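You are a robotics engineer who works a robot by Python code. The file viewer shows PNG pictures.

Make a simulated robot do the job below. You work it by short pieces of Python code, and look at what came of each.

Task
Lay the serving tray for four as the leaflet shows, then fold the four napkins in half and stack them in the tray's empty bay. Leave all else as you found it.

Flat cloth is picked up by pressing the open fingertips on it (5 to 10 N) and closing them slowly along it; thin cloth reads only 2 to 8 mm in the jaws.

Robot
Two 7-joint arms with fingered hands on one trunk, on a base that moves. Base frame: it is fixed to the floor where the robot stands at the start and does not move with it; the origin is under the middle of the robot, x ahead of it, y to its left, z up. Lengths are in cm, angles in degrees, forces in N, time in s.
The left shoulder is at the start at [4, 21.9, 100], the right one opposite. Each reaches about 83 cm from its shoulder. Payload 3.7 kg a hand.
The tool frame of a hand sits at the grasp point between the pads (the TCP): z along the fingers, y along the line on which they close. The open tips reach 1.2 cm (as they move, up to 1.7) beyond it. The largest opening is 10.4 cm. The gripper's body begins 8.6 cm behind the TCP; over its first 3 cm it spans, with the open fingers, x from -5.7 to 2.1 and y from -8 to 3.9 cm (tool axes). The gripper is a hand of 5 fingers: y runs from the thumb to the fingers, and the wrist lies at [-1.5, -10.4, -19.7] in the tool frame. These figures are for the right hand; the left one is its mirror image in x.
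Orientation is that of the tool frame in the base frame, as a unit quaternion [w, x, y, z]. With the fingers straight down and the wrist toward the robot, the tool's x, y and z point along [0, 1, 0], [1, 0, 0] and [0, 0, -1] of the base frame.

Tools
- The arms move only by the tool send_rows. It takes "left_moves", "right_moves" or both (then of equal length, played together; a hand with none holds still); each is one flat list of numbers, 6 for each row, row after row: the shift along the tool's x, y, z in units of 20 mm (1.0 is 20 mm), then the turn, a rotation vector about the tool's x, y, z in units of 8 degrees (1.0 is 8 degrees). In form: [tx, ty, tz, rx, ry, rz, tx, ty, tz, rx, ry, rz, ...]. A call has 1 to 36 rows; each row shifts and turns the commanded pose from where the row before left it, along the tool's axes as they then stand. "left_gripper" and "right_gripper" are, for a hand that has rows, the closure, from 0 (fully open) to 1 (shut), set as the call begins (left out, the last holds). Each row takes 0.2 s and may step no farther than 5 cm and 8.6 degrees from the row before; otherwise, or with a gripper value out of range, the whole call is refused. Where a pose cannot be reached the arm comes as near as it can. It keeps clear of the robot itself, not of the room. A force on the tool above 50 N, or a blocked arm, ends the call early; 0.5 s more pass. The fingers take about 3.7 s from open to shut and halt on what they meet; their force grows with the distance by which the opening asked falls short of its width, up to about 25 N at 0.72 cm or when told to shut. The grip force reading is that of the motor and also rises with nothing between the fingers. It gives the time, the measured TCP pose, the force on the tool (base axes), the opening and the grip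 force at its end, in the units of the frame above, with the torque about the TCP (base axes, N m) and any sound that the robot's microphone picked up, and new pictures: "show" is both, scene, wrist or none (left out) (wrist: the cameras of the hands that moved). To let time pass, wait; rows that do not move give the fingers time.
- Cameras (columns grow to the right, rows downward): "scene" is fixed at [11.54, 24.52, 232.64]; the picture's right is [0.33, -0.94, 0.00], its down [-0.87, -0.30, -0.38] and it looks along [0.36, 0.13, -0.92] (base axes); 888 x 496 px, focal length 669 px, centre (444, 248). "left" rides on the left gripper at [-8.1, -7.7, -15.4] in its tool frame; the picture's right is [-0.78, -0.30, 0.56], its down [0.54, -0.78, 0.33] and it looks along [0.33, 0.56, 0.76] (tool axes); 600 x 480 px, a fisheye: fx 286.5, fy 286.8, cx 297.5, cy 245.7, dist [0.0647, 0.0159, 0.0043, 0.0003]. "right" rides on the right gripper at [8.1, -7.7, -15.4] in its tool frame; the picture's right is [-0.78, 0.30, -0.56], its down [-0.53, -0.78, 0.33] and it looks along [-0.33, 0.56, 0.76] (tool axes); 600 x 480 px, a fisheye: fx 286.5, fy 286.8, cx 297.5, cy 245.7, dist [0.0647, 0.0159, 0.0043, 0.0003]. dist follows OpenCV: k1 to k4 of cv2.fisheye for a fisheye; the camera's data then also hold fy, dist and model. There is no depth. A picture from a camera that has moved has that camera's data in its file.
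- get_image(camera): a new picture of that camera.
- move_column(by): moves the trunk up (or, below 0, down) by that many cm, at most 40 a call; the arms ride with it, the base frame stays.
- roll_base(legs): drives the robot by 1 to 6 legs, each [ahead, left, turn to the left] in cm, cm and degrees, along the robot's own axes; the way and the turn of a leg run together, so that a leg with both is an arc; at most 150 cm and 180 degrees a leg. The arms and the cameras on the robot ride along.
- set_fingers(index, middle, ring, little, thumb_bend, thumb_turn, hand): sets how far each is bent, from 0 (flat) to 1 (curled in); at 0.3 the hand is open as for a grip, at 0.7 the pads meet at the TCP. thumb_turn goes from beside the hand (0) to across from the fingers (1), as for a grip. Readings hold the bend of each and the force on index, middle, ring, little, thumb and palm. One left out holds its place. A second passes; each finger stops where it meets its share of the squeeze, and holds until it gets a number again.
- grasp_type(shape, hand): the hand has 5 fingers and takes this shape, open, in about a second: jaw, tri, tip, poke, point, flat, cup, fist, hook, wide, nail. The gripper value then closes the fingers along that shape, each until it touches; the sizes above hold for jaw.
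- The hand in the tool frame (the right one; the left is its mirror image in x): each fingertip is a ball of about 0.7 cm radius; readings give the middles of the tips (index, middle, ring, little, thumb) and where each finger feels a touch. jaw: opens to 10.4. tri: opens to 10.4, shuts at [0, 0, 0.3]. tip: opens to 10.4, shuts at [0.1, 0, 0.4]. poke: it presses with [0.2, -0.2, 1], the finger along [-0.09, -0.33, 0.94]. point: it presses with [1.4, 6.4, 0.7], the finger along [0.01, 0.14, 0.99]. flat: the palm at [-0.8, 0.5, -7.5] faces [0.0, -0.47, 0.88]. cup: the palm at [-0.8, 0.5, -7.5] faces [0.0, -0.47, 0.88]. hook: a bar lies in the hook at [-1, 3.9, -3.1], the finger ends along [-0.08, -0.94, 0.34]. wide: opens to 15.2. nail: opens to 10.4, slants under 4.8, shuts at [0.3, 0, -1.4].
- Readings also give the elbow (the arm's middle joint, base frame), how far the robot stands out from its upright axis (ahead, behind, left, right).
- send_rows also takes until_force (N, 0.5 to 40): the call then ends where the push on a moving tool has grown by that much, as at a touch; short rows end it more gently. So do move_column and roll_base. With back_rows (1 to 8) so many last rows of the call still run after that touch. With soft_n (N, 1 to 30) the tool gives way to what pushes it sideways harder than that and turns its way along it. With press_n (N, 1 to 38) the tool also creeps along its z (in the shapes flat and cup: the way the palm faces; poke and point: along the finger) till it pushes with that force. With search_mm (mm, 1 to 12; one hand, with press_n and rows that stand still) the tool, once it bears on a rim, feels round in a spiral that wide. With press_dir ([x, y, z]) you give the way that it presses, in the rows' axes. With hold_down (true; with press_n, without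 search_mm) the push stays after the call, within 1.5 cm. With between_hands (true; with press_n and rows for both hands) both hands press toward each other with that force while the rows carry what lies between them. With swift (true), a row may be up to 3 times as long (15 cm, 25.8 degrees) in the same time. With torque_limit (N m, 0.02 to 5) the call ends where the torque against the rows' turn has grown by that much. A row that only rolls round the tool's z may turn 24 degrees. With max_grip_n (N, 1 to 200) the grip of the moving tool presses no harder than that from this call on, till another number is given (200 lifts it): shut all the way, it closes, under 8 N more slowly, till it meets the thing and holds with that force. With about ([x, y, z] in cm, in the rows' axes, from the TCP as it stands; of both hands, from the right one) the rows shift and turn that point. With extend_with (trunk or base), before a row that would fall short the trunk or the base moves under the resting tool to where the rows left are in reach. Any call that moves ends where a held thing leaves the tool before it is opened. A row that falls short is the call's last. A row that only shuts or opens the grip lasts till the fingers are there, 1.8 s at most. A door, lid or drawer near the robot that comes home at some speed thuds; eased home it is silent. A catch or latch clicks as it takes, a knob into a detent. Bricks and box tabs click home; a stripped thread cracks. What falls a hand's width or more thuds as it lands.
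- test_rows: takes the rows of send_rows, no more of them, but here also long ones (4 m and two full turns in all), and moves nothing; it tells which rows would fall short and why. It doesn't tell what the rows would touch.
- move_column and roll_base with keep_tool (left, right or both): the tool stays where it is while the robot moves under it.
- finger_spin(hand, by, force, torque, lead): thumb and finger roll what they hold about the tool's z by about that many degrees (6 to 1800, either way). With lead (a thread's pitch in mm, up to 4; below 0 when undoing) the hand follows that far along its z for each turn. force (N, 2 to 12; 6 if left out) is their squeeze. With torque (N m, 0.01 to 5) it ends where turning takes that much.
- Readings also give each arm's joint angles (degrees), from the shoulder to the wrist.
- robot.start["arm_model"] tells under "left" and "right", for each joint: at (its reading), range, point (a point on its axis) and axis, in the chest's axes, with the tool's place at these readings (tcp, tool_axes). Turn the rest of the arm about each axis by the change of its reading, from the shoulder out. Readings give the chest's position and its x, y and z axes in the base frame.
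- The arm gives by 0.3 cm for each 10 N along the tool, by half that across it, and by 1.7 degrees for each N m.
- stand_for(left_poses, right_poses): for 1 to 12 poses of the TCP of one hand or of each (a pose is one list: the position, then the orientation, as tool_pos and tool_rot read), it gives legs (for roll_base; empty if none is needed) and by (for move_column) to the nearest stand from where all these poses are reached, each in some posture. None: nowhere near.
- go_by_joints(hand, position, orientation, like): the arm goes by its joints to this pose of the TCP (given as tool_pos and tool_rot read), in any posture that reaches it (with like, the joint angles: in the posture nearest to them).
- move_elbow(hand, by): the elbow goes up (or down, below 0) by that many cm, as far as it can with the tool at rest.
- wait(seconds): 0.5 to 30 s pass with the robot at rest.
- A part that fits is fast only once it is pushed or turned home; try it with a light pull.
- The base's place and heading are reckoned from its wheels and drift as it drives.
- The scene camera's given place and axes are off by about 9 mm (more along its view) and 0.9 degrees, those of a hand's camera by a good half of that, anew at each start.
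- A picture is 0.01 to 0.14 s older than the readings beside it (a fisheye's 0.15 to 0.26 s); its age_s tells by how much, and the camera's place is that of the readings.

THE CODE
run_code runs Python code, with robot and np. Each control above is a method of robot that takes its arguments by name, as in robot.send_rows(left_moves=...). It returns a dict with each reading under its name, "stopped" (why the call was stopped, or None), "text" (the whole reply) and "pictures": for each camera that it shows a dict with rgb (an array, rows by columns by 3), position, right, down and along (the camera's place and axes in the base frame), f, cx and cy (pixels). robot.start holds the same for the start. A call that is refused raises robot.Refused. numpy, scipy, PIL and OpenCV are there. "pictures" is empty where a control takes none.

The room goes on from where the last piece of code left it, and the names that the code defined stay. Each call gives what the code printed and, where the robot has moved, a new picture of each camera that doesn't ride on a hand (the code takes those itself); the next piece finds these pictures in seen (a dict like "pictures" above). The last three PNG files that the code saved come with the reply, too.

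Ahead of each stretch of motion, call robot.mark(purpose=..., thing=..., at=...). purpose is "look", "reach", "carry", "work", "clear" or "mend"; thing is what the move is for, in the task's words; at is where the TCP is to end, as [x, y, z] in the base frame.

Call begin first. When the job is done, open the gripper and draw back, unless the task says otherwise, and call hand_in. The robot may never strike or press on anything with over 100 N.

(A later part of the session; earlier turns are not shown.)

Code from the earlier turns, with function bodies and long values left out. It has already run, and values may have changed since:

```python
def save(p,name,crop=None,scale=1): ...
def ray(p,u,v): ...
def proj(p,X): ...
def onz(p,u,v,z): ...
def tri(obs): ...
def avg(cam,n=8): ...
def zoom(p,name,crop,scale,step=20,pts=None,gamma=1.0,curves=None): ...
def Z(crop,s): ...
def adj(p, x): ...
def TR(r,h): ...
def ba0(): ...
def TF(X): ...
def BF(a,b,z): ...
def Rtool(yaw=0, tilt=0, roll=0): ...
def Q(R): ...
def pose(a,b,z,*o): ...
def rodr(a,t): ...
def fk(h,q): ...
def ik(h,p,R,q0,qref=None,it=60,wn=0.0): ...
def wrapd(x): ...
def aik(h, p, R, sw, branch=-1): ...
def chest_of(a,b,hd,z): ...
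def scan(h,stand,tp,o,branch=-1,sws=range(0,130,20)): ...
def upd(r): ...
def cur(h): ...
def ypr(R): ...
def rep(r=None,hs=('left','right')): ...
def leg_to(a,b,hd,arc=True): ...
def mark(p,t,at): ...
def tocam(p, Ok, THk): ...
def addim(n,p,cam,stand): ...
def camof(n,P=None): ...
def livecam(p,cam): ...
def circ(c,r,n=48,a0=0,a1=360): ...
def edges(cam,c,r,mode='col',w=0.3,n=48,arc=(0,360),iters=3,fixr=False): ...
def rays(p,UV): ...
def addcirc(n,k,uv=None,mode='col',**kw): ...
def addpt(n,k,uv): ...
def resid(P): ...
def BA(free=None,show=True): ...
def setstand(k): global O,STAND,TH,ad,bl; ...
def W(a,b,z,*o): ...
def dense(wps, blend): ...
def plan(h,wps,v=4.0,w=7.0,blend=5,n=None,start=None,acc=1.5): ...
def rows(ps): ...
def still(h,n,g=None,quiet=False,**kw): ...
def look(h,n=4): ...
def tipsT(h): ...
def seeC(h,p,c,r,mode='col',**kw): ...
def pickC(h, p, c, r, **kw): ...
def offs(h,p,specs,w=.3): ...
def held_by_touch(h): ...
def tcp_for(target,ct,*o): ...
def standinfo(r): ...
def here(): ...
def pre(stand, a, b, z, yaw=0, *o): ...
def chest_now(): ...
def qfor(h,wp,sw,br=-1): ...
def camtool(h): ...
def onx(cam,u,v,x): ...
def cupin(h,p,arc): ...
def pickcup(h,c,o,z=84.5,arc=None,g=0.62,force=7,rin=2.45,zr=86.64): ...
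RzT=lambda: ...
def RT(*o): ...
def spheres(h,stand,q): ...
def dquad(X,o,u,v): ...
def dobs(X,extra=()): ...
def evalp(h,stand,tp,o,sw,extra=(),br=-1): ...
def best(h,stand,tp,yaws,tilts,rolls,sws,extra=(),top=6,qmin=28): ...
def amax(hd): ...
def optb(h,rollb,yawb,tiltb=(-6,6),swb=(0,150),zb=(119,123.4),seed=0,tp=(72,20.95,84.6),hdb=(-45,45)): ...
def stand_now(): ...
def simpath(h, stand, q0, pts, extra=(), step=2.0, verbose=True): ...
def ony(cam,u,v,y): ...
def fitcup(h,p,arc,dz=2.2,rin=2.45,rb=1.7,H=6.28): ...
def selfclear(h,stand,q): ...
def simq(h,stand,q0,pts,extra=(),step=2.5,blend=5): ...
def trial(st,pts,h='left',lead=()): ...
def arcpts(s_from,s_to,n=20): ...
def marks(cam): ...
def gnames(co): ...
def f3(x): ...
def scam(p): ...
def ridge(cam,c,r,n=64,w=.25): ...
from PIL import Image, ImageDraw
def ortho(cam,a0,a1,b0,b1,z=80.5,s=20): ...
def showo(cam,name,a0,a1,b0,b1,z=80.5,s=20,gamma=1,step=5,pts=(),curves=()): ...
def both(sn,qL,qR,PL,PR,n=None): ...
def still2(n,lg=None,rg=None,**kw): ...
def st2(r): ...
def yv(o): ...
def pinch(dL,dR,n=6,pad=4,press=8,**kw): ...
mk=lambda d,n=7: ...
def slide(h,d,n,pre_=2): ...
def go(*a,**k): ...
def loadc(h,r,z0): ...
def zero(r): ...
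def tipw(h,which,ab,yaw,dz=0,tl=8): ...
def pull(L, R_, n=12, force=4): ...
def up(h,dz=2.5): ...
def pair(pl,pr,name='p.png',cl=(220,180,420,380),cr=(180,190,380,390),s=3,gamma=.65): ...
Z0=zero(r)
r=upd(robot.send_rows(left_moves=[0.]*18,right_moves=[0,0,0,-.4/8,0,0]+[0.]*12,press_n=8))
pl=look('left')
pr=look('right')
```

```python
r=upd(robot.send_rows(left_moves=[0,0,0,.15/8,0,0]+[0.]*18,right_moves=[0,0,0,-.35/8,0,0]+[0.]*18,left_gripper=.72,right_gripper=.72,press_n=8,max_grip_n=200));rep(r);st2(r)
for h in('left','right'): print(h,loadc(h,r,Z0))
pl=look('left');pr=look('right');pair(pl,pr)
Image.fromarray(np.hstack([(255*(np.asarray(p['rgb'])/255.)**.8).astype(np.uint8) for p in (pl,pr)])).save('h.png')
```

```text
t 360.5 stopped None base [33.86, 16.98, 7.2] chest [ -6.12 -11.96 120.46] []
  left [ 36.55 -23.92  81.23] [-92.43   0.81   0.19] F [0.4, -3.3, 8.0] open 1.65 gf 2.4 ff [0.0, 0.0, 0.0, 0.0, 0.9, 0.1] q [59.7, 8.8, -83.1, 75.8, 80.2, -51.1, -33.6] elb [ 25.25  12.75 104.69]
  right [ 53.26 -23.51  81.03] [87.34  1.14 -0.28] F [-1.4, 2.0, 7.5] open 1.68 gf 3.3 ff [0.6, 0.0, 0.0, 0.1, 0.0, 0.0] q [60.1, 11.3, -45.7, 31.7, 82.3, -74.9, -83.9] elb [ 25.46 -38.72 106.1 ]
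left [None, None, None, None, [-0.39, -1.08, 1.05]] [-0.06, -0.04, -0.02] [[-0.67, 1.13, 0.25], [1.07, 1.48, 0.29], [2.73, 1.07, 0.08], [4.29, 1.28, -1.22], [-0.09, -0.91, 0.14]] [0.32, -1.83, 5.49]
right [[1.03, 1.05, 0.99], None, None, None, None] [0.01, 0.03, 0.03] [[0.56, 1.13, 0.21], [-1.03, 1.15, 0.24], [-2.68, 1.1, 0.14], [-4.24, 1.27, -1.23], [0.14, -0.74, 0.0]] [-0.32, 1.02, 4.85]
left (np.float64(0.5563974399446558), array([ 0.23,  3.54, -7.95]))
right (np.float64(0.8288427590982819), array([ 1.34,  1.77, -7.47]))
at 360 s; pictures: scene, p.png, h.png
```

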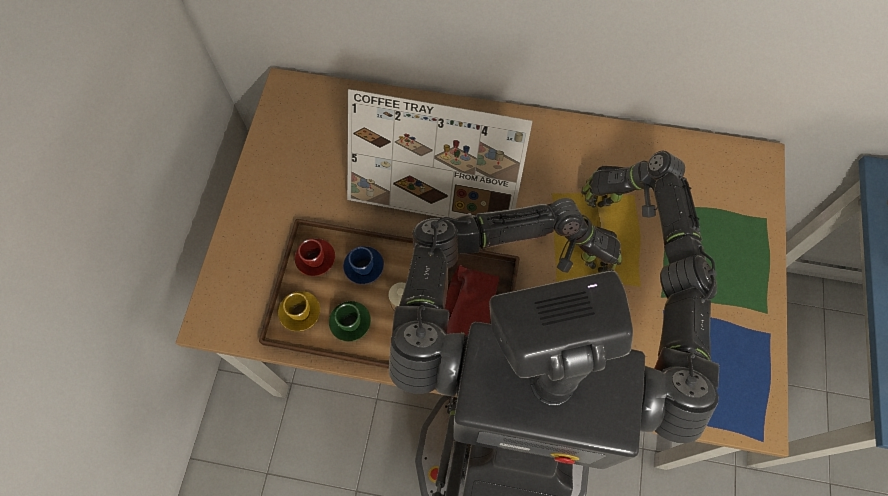

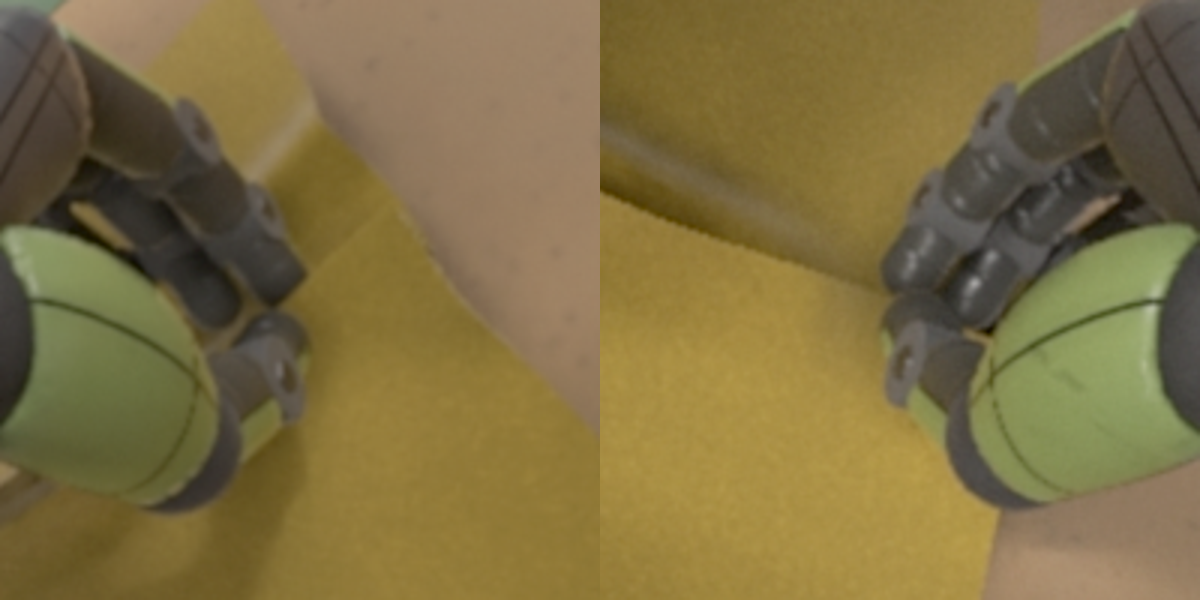

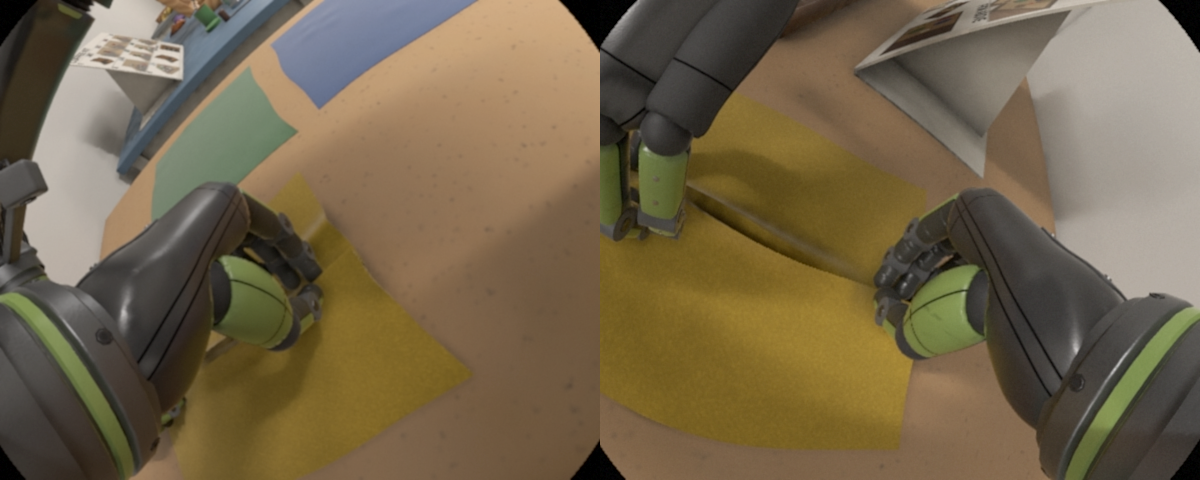

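```python
pl=look('left',8);pr=look('right',8);ps=avg('scene',4)
showo(livecam(pl,'L'),'l.png',26,62,-42,-6,z=80.1,s=22,gamma=.8,pts=[TF(cur('left')[0]),TF(cur('right')[0])])
showo(livecam(pr,'R'),'r.png',26,62,-42,-6,z=80.25,s=22,gamma=.8,pts=[TF(cur('left')[0]),TF(cur('right')[0])])
pair(pl,pr,cl=(270,220,390,340),cr=(230,230,350,350),s=6)
```

```text
at 360 s; pictures: l.png, r.png, p.png
```

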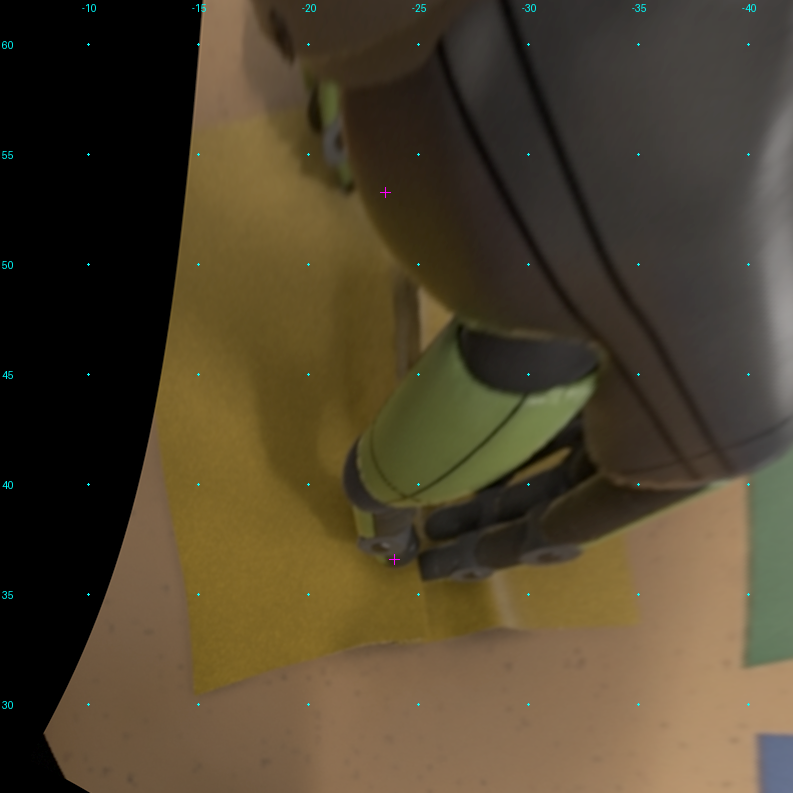

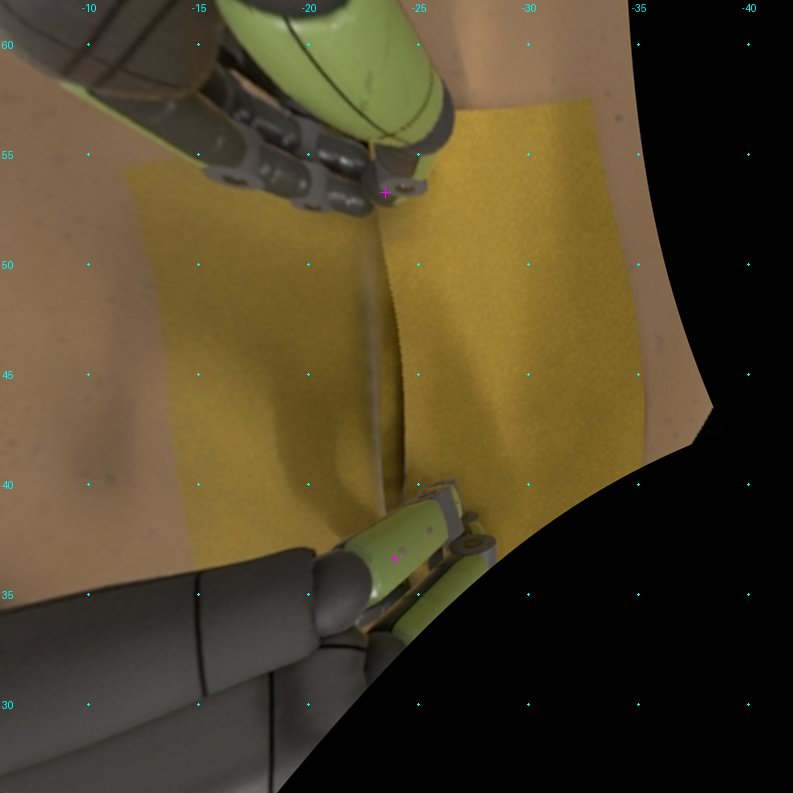

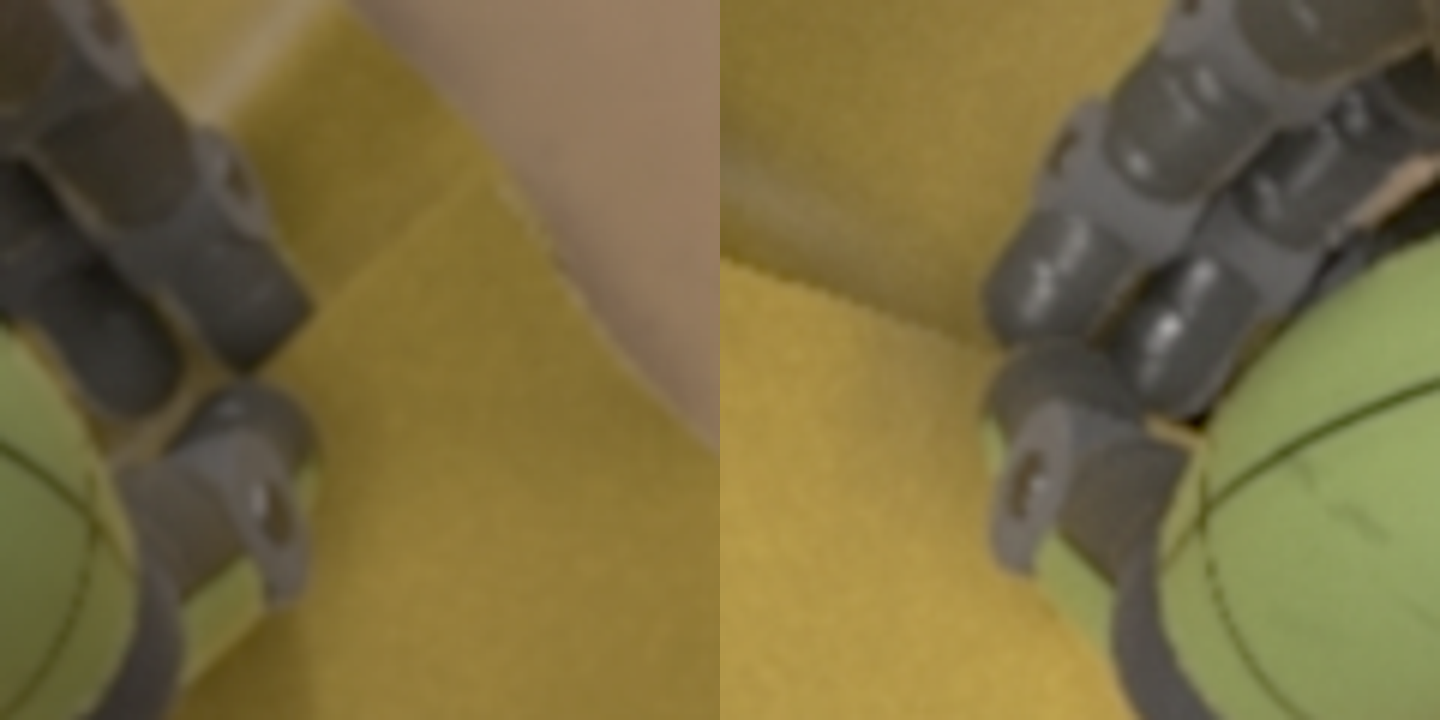

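```python
mark('mend','yellow napkin',(36.6,-23.8,81.2))
r=still2(6,lg=.42,rg=.42,press_n=6);st2(r)
for h in('left','right'): print(h,loadc(h,r,Z0))
def views(a0,a1,b0,b1,s=22,n=6):
    global pl,pr
    pl=look('left',n);pr=look('right',n)
    P=[TF(cur('left')[0]),TF(cur('right')[0])]
    showo(livecam(pl,'L'),'l.png',a0,a1,b0,b1,z=80.1,s=s,gamma=.8,pts=P)
    showo(livecam(pr,'R'),'r.png',a0,a1,b0,b1,z=80.25,s=s,gamma=.8,pts=P)
    Image.fromarray(np.hstack([(255*(np.asarray(p['rgb'])/255.)**.8).astype(np.uint8) for p in (pl,pr)])).save('h.png')
views(26,62,-42,-6)
```

```text
t 363.4 stopped None base [33.86, 16.98, 7.2] chest [ -6.04 -11.93 120.44] []
  left [ 36.59 -23.69  81.33] [-92.43   0.24   0.22] F [0.1, -0.1, 4.1] open 4.06 gf 0.6 ff [0.0, 0.0, 0.0, 0.1, 1.0, 0.1] q [60.0, 9.0, -83.2, 76.2, 79.8, -51.7, -32.9] elb [ 25.27  12.83 104.94]
  right [ 53.29 -23.52  81.21] [87.34  1.02 -0.39] F [-0.1, 2.1, 5.9] open 6.86 gf 0.0 ff [0.0, 0.0, 0.0, 0.1, 0.0, 0.0] q [59.9, 11.8, -45.7, 33.0, 82.1, -75.0, -83.0] elb [ 25.42 -39.03 106.01]
left [None, None, None, None, [-0.35, -3.06, 1.09]] [0.08, 0.01, 0.01] [[-0.57, 2.5, 0.4], [1.15, 2.85, 0.35], [2.82, 2.16, -0.01], [4.31, 2.22, -1.26], [-0.02, -2.7, 0.22]] [-0.23, 1.13, 5.24]
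right None [-0.23, 0.0, 0.04] [[0.57, 3.8, 0.44], [-1.13, 3.92, 0.36], [-2.72, 3.8, 0.02], [-4.31, 4.04, -1.27], [-0.11, -4.65, 0.33]] [-0.22, 2.41, 6.07]
left (np.float64(-1.5431645600572685), array([ 0.2 ,  0.23, -4.1 ]))
right (np.float64(-3.050345754696601), array([ 0.03,  1.72, -5.87]))
at 363 s; pictures: scene, l.png, r.png, h.png
```

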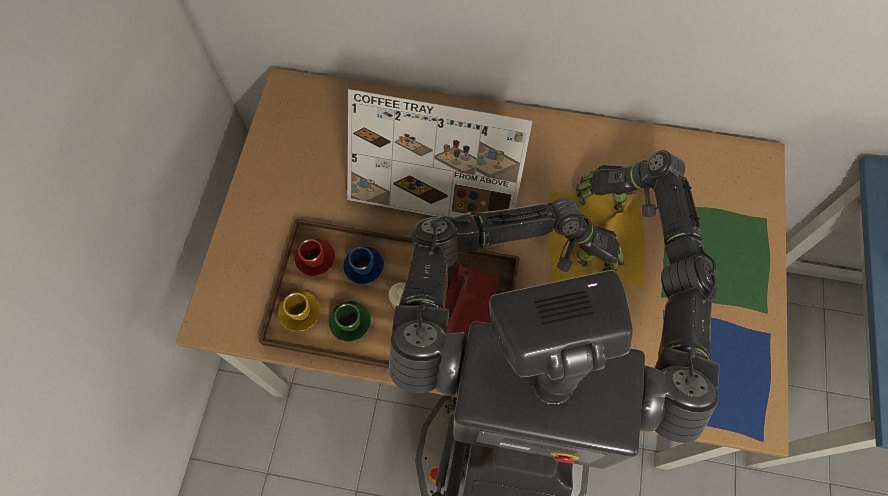

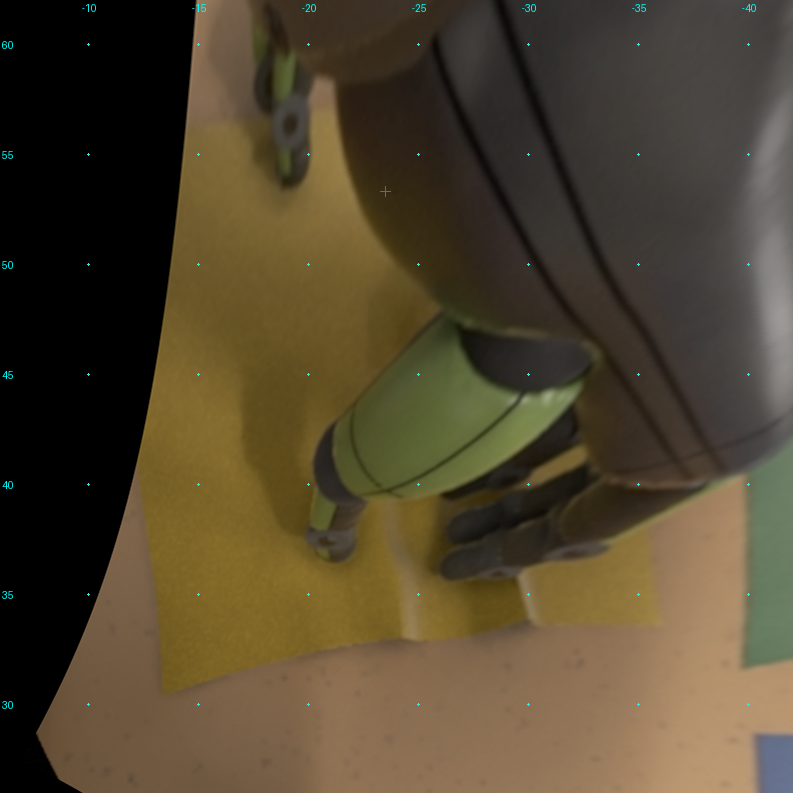

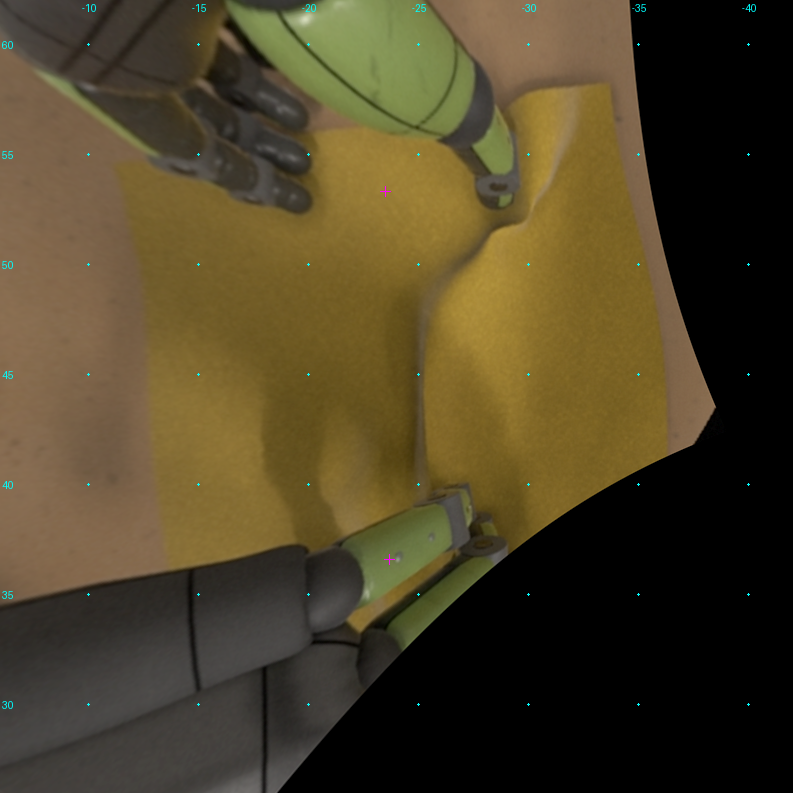

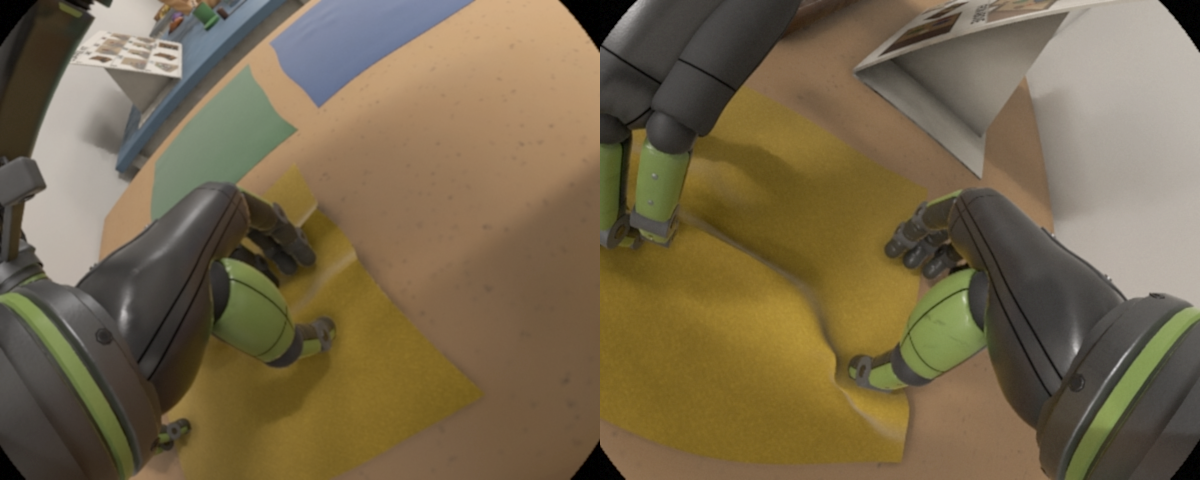

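```python
r=upd(robot.send_rows(left_moves=[0.]*6*5,left_gripper=.38,press_n=5));rep(r,['left']);print(r['left_fingertips'],loadc('left',r,Z0))
views(26,62,-42,-6)
```

```text
t 365.7 stopped None base [33.86, 16.98, 7.2] chest [ -6.06 -12.   120.44] []
  left [ 36.63 -23.62  81.35] [-92.32   0.01   0.23] F [-0.6, 2.0, 4.7] open 5.08 gf 0.8 ff [0.0, 0.1, 0.1, 0.0, 0.2, 0.1] q [60.1, 9.0, -83.2, 76.1, 79.8, -51.9, -32.8] elb [ 25.39  12.81 104.9 ]
[[-0.57, 3.12, 0.42], [1.04, 3.14, 0.42], [2.78, 2.71, 0.09], [4.22, 2.91, -1.22], [0.05, -3.51, 0.32]] (np.float64(-2.5880394938584326), array([-0.31, -1.94, -4.7 ]))
at 366 s; pictures: scene, l.png, r.png, h.png
```

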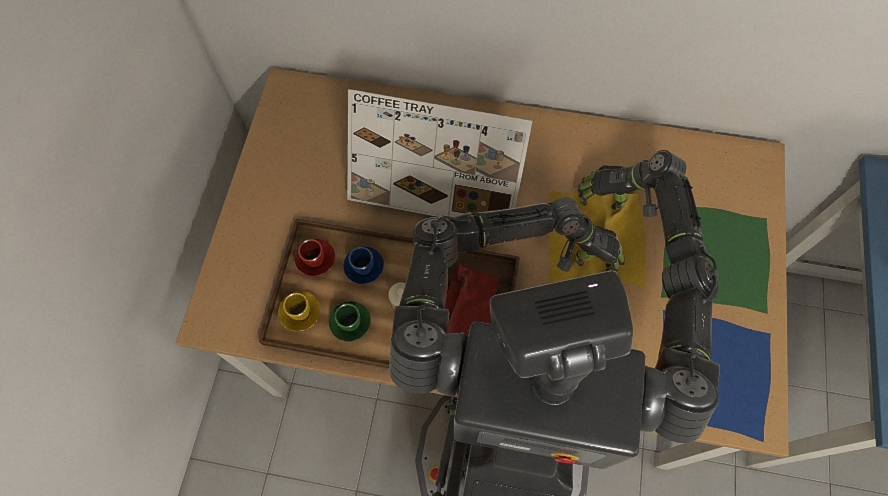

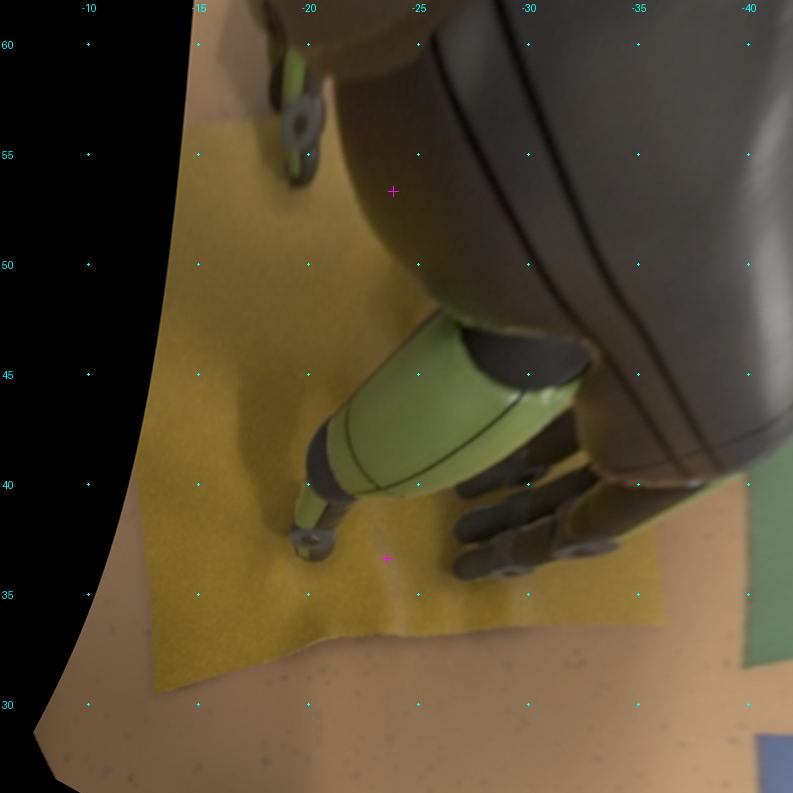

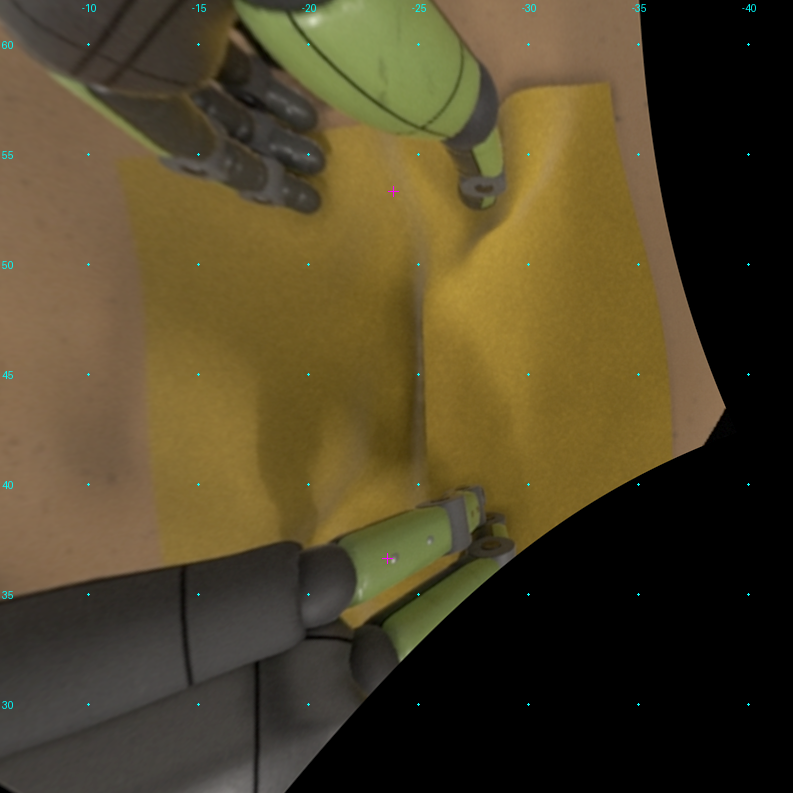

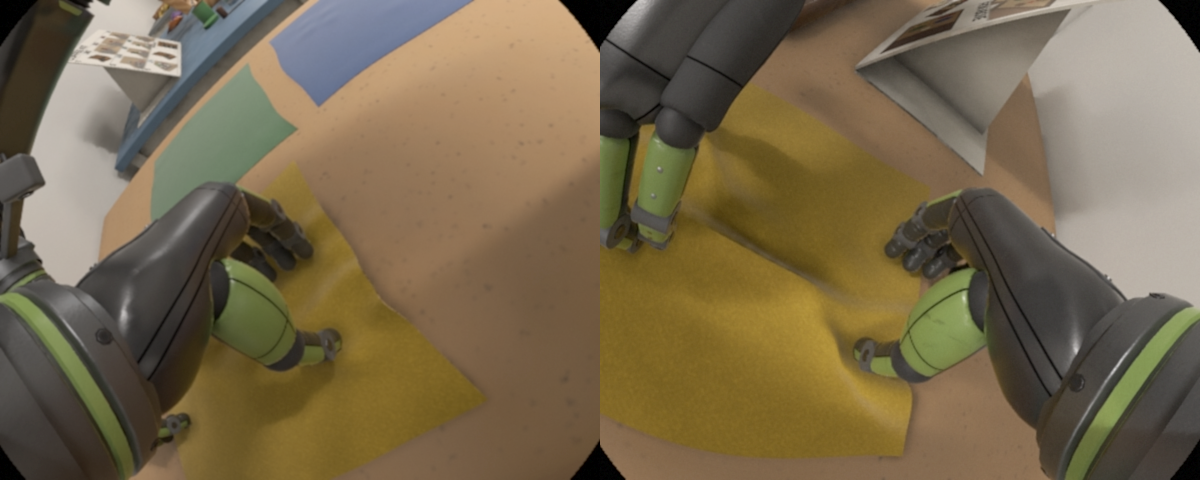

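```python
mark('mend','yellow napkin',(36.7,-24.7,82.5))
r=go(left=[W(36.6,-23.7,82.8,-92,.4,0)],right=[W(53.2,-23.8,82.8,87.5,.9,0)],n=2,quiet=True)
r=go(left=[W(36.9,-24.7,82.6,-87,.5,0)],right=[W(52.6,-23.6,82.6,90,1.0,0)],n=2,pad=2,lg=.62,rg=.62);st2(r)
Z0=zero(r)
views(26,62,-42,-6)
```

```text
t 368.5 stopped None base [33.86, 16.98, 7.2] chest [ -5.9  -11.99 120.44] []
  left [ 36.87 -24.72  82.62] [-87.03   0.64  -0.52] F [-0.1, 0.3, 0.1] open 3.85 gf 0.0 ff [0.0, 0.0, 0.0, 0.1, 0.0, 0.1] q [60.7, 8.6, -82.8, 78.3, 75.5, -51.1, -23.4] elb [ 25.53  12.69 105.19]
  right [ 52.56 -23.62  82.63] [90.09  1.04  0.05] F [0.1, 0.4, -0.3] open 3.99 gf 0.1 ff [0.0, 0.0, 0.1, 0.0, 0.0, 0.0] q [59.5, 13.6, -45.7, 38.1, 82.1, -78.3, -81.5] elb [ 25.19 -40.   105.89]
left None [-0.01, -0.01, 0.0] [[-0.61, 2.65, 0.36], [1.1, 2.6, 0.41], [2.81, 2.65, 0.16], [4.3, 2.91, -1.19], [0.0, -2.62, 0.32]] [-0.17, 0.25, -0.02]
right None [-0.03, 0.03, 0.03] [[0.65, 2.57, 0.37], [-1.08, 2.7, 0.36], [-2.82, 2.77, 0.0], [-4.29, 3.03, -1.26], [0.0, -2.76, 0.19]] [0.12, 0.46, -0.21]
at 368 s; pictures: scene, l.png, r.png, h.png
```

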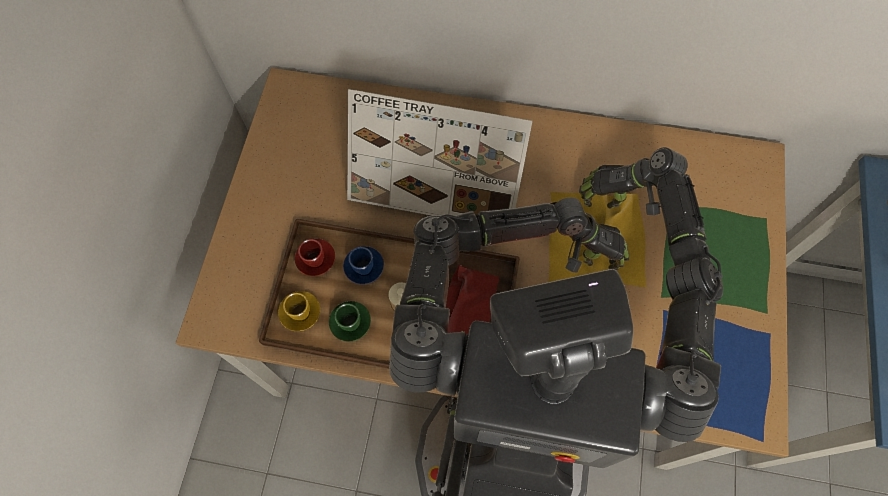

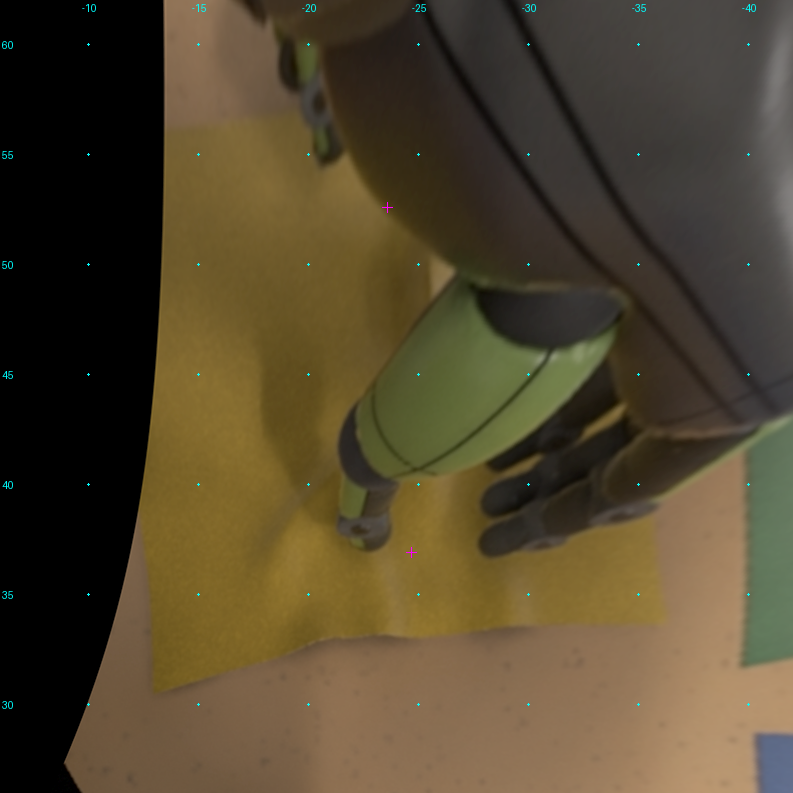

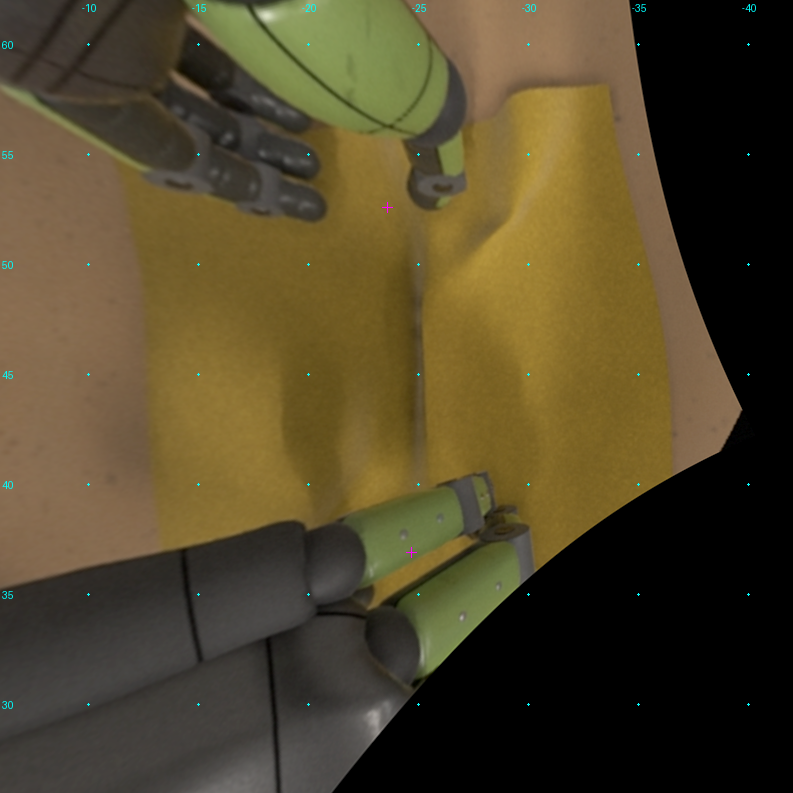

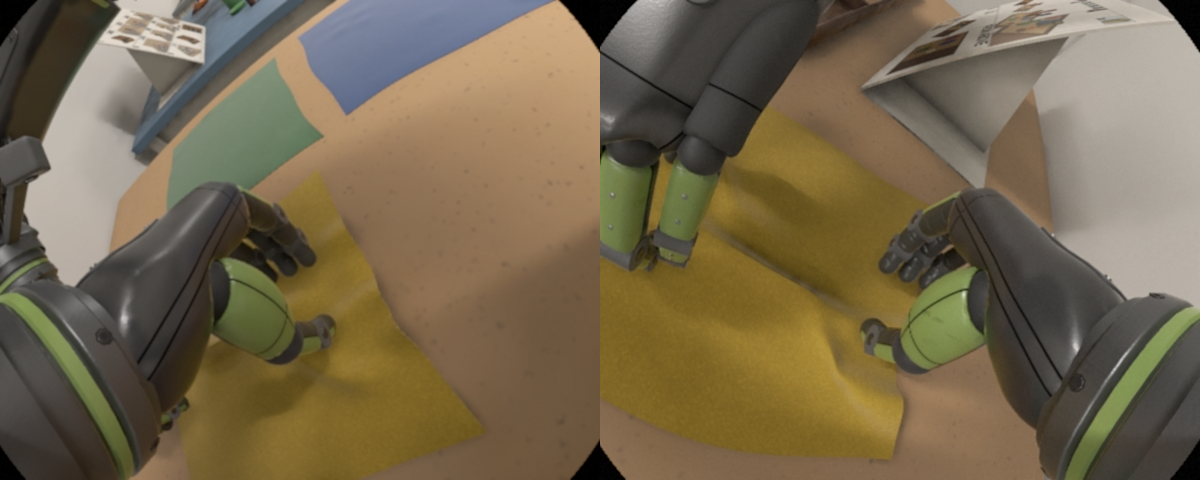

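```python
mark('reach','yellow napkin',(36.9,-24.8,81.2))
r=go(left=[W(36.9,-24.8,81.4,-87,.6,0)],right=[W(52.6,-24.1,82.2,90,1.1,0),W(52.6,-24.15,81.35,90,1.1,0)],n=3,quiet=True)
mark('work','yellow napkin',(36.9,-24.8,81.1))
r=still2(3,press_n=7);st2(r)
for h in('left','right'): print(h,loadc(h,r,Z0))
pl=look('left');pr=look('right');pair(pl,pr)
```

```text
t 370.5 stopped None base [33.86, 16.98, 7.2] chest [ -6.15 -11.97 120.44] []
  left [ 36.9  -24.8   81.42] [-86.92   0.27   0.44] F [-1.4, 0.1, 8.0] open 3.74 gf 0.1 ff [0.0, 0.0, 0.0, 0.0, 3.8, 0.0] q [59.7, 7.9, -83.4, 76.6, 74.4, -50.0, -24.3] elb [ 25.29  12.22 104.7 ]
  right [ 52.61 -24.07  81.3 ] [90.21  0.68 -0.16] F [0.2, 0.0, 8.0] open 3.88 gf 0.1 ff [0.0, 0.1, 0.0, 0.0, 0.0, 0.0] q [59.9, 12.1, -45.5, 33.1, 81.9, -77.2, -85.3] elb [ 25.41 -39.23 106.  ]
left [None, None, None, None, [-0.34, -3.06, 1.2]] [0.23, 0.06, 0.03] [[-0.61, 2.65, 0.36], [1.1, 2.6, 0.41], [2.81, 2.65, 0.16], [4.3, 2.91, -1.19], [0.0, -2.7, 0.34]] [-0.52, 0.04, 5.48]
right None [-0.3, 0.01, 0.04] [[0.61, 2.81, 0.35], [-1.08, 2.7, 0.36], [-2.82, 2.77, 0.0], [-4.29, 3.03, -1.26], [0.01, -2.79, 0.31]] [0.13, -0.1, 5.54]
left (np.float64(-3.1468902024244656), array([-1.25, -0.  , -7.91]))
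right (np.float64(-3.2132102500327506), array([-0.07, -0.31, -8.3 ]))
at 370 s; pictures: scene, p.png
```

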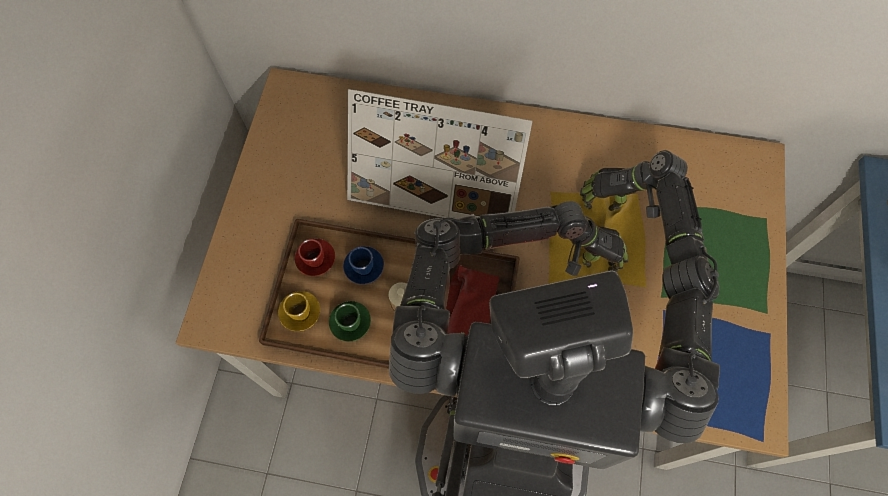

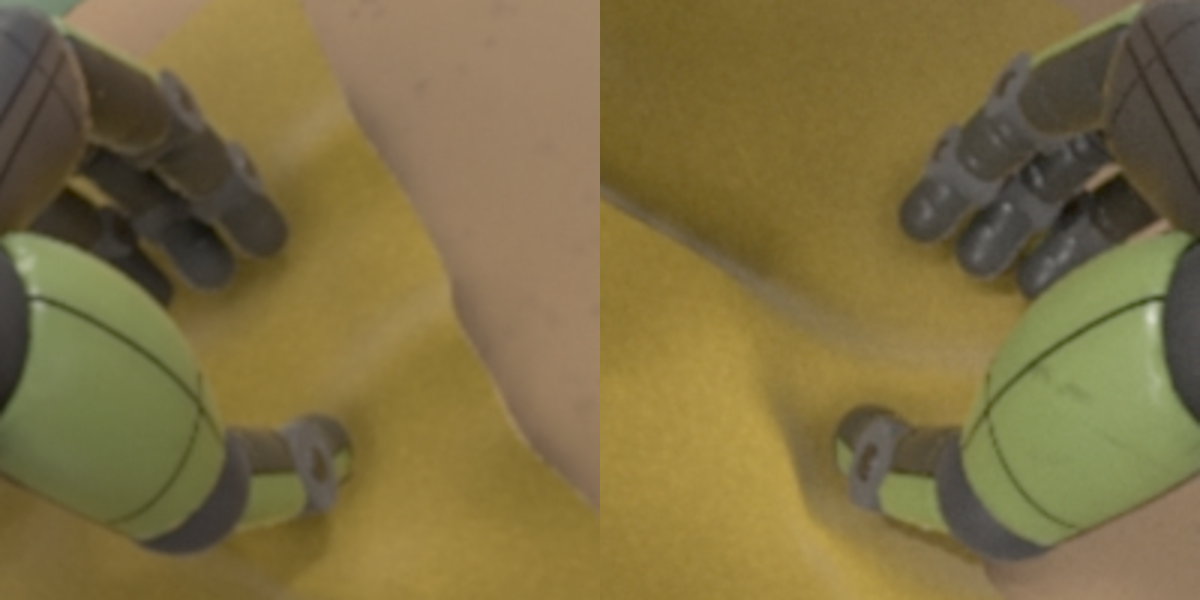

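```python
r=upd(robot.send_rows(left_moves=[0,0,0,1/8,0,0]+[0.]*12,right_moves=[0,0,0,1/8,0,0]+[0.]*12,press_n=7));rep(r);st2(r)
for h in('left','right'): print(h,loadc(h,r,Z0))
```

```text
t 371.6 stopped None base [33.86, 16.98, 7.2] chest [ -6.05 -11.97 120.43] []
  left [ 36.96 -24.8   81.34] [-86.81  -0.2    0.36] F [-0.3, 0.4, 5.4] open 4.06 gf 0.1 ff [0.0, 0.1, 0.0, 0.0, 0.9, 0.0] q [59.9, 7.7, -83.6, 76.5, 74.0, -50.3, -23.8] elb [ 25.27  12.11 104.81]
  right [ 52.64 -24.01  81.24] [90.09  0.01  0.11] F [-0.3, -0.4, 5.5] open 4.06 gf 0.1 ff [0.1, 0.0, 0.0, 0.1, 0.0, 0.1] q [60.1, 11.9, -45.9, 33.0, 81.4, -77.4, -84.6] elb [ 25.43 -39.02 106.1 ]
left [None, None, None, None, [-0.32, -3.21, 1.18]] [-0.03, 0.0, -0.02] [[-0.61, 2.65, 0.36], [1.13, 2.57, 0.35], [2.81, 2.65, 0.16], [4.3, 2.91, -1.19], [-0.08, -2.78, 0.29]] [-0.25, -0.11, 5.61]
right None [-0.06, 0.06, 0.04] [[0.61, 2.81, 0.35], [-1.08, 2.7, 0.36], [-2.82, 2.77, 0.0], [-4.29, 3.03, -1.26], [0.01, -2.79, 0.31]] [-0.15, -0.26, 6.32]
left (np.float64(0.3705445078410197), array([-0.14, -0.15, -5.3 ]))
right (np.float64(-0.3057121036062905), array([ 0.51, -0.74, -5.8 ]))
at 372 s; pictures: scene
```

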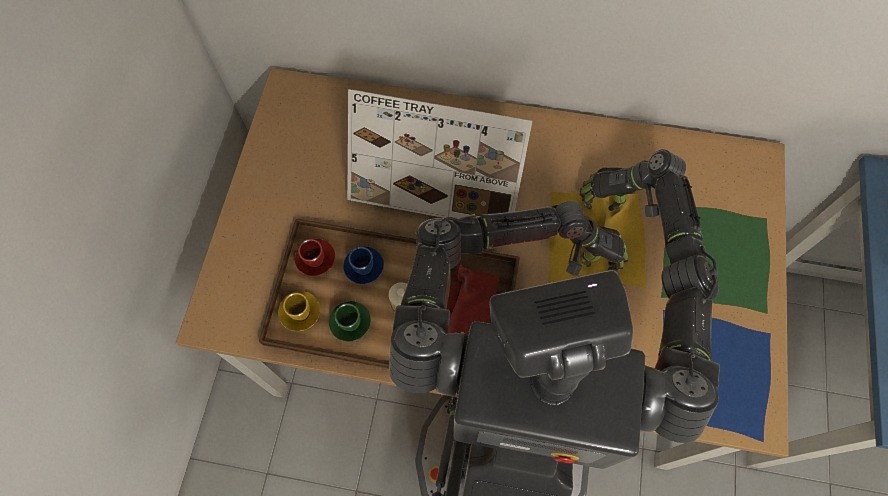

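```python
r=upd(robot.send_rows(left_moves=[0,0,0,-.35/8,0,0]+[0.]*18,right_moves=[0,0,0,-.25/8,0,0]+[0.]*18,left_gripper=.77,right_gripper=.77,press_n=7,max_grip_n=200));rep(r);st2(r)
for h in('left','right'): print(h,loadc(h,r,Z0))
views(26,62,-42,-6);pair(pl,pr,name='h.png')
```

```text
t 372.9 stopped None base [33.86, 16.98, 7.2] chest [ -6.01 -11.98 120.43] []
  left [ 36.96 -24.78  81.15] [-86.81  -0.08   0.35] F [0.9, -2.0, 3.7] open 1.89 gf 0.0 ff [0.1, 0.1, 0.0, 0.0, 0.1, 0.0] q [59.6, 7.7, -83.6, 76.4, 74.0, -50.0, -24.0] elb [ 25.29  12.13 104.69]
  right [ 52.69 -23.85  81.05] [90.21  0.58  0.08] F [-0.9, 2.6, 5.6] open 1.5 gf 5.6 ff [0.0, 0.0, 0.1, 0.0, 0.1, 0.0] q [60.1, 11.6, -45.5, 32.1, 81.8, -77.2, -85.6] elb [ 25.45 -38.92 106.09]
left None [-0.02, -0.03, -0.04] [[-0.43, 0.99, 0.03], [1.05, 1.18, 0.29], [2.83, 1.39, 0.15], [4.33, 1.61, -1.17], [-0.18, 0.12, -0.41]] [-0.09, -0.98, 6.13]
right None [0.03, 0.06, 0.02] [[0.63, 0.85, 0.14], [-1.13, 1.11, 0.16], [-2.76, 1.1, -0.05], [-4.32, 1.26, -1.2], [0.14, -0.37, -0.16]] [0.05, 1.48, 4.83]
left (np.float64(-0.3636012948368003), array([ 0.58,  2.44, -3.6 ]))
right (np.float64(0.6356879153552721), array([ 0.71,  2.37, -5.88]))
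at 374 s; pictures: scene, l.png, r.png, h.png
```

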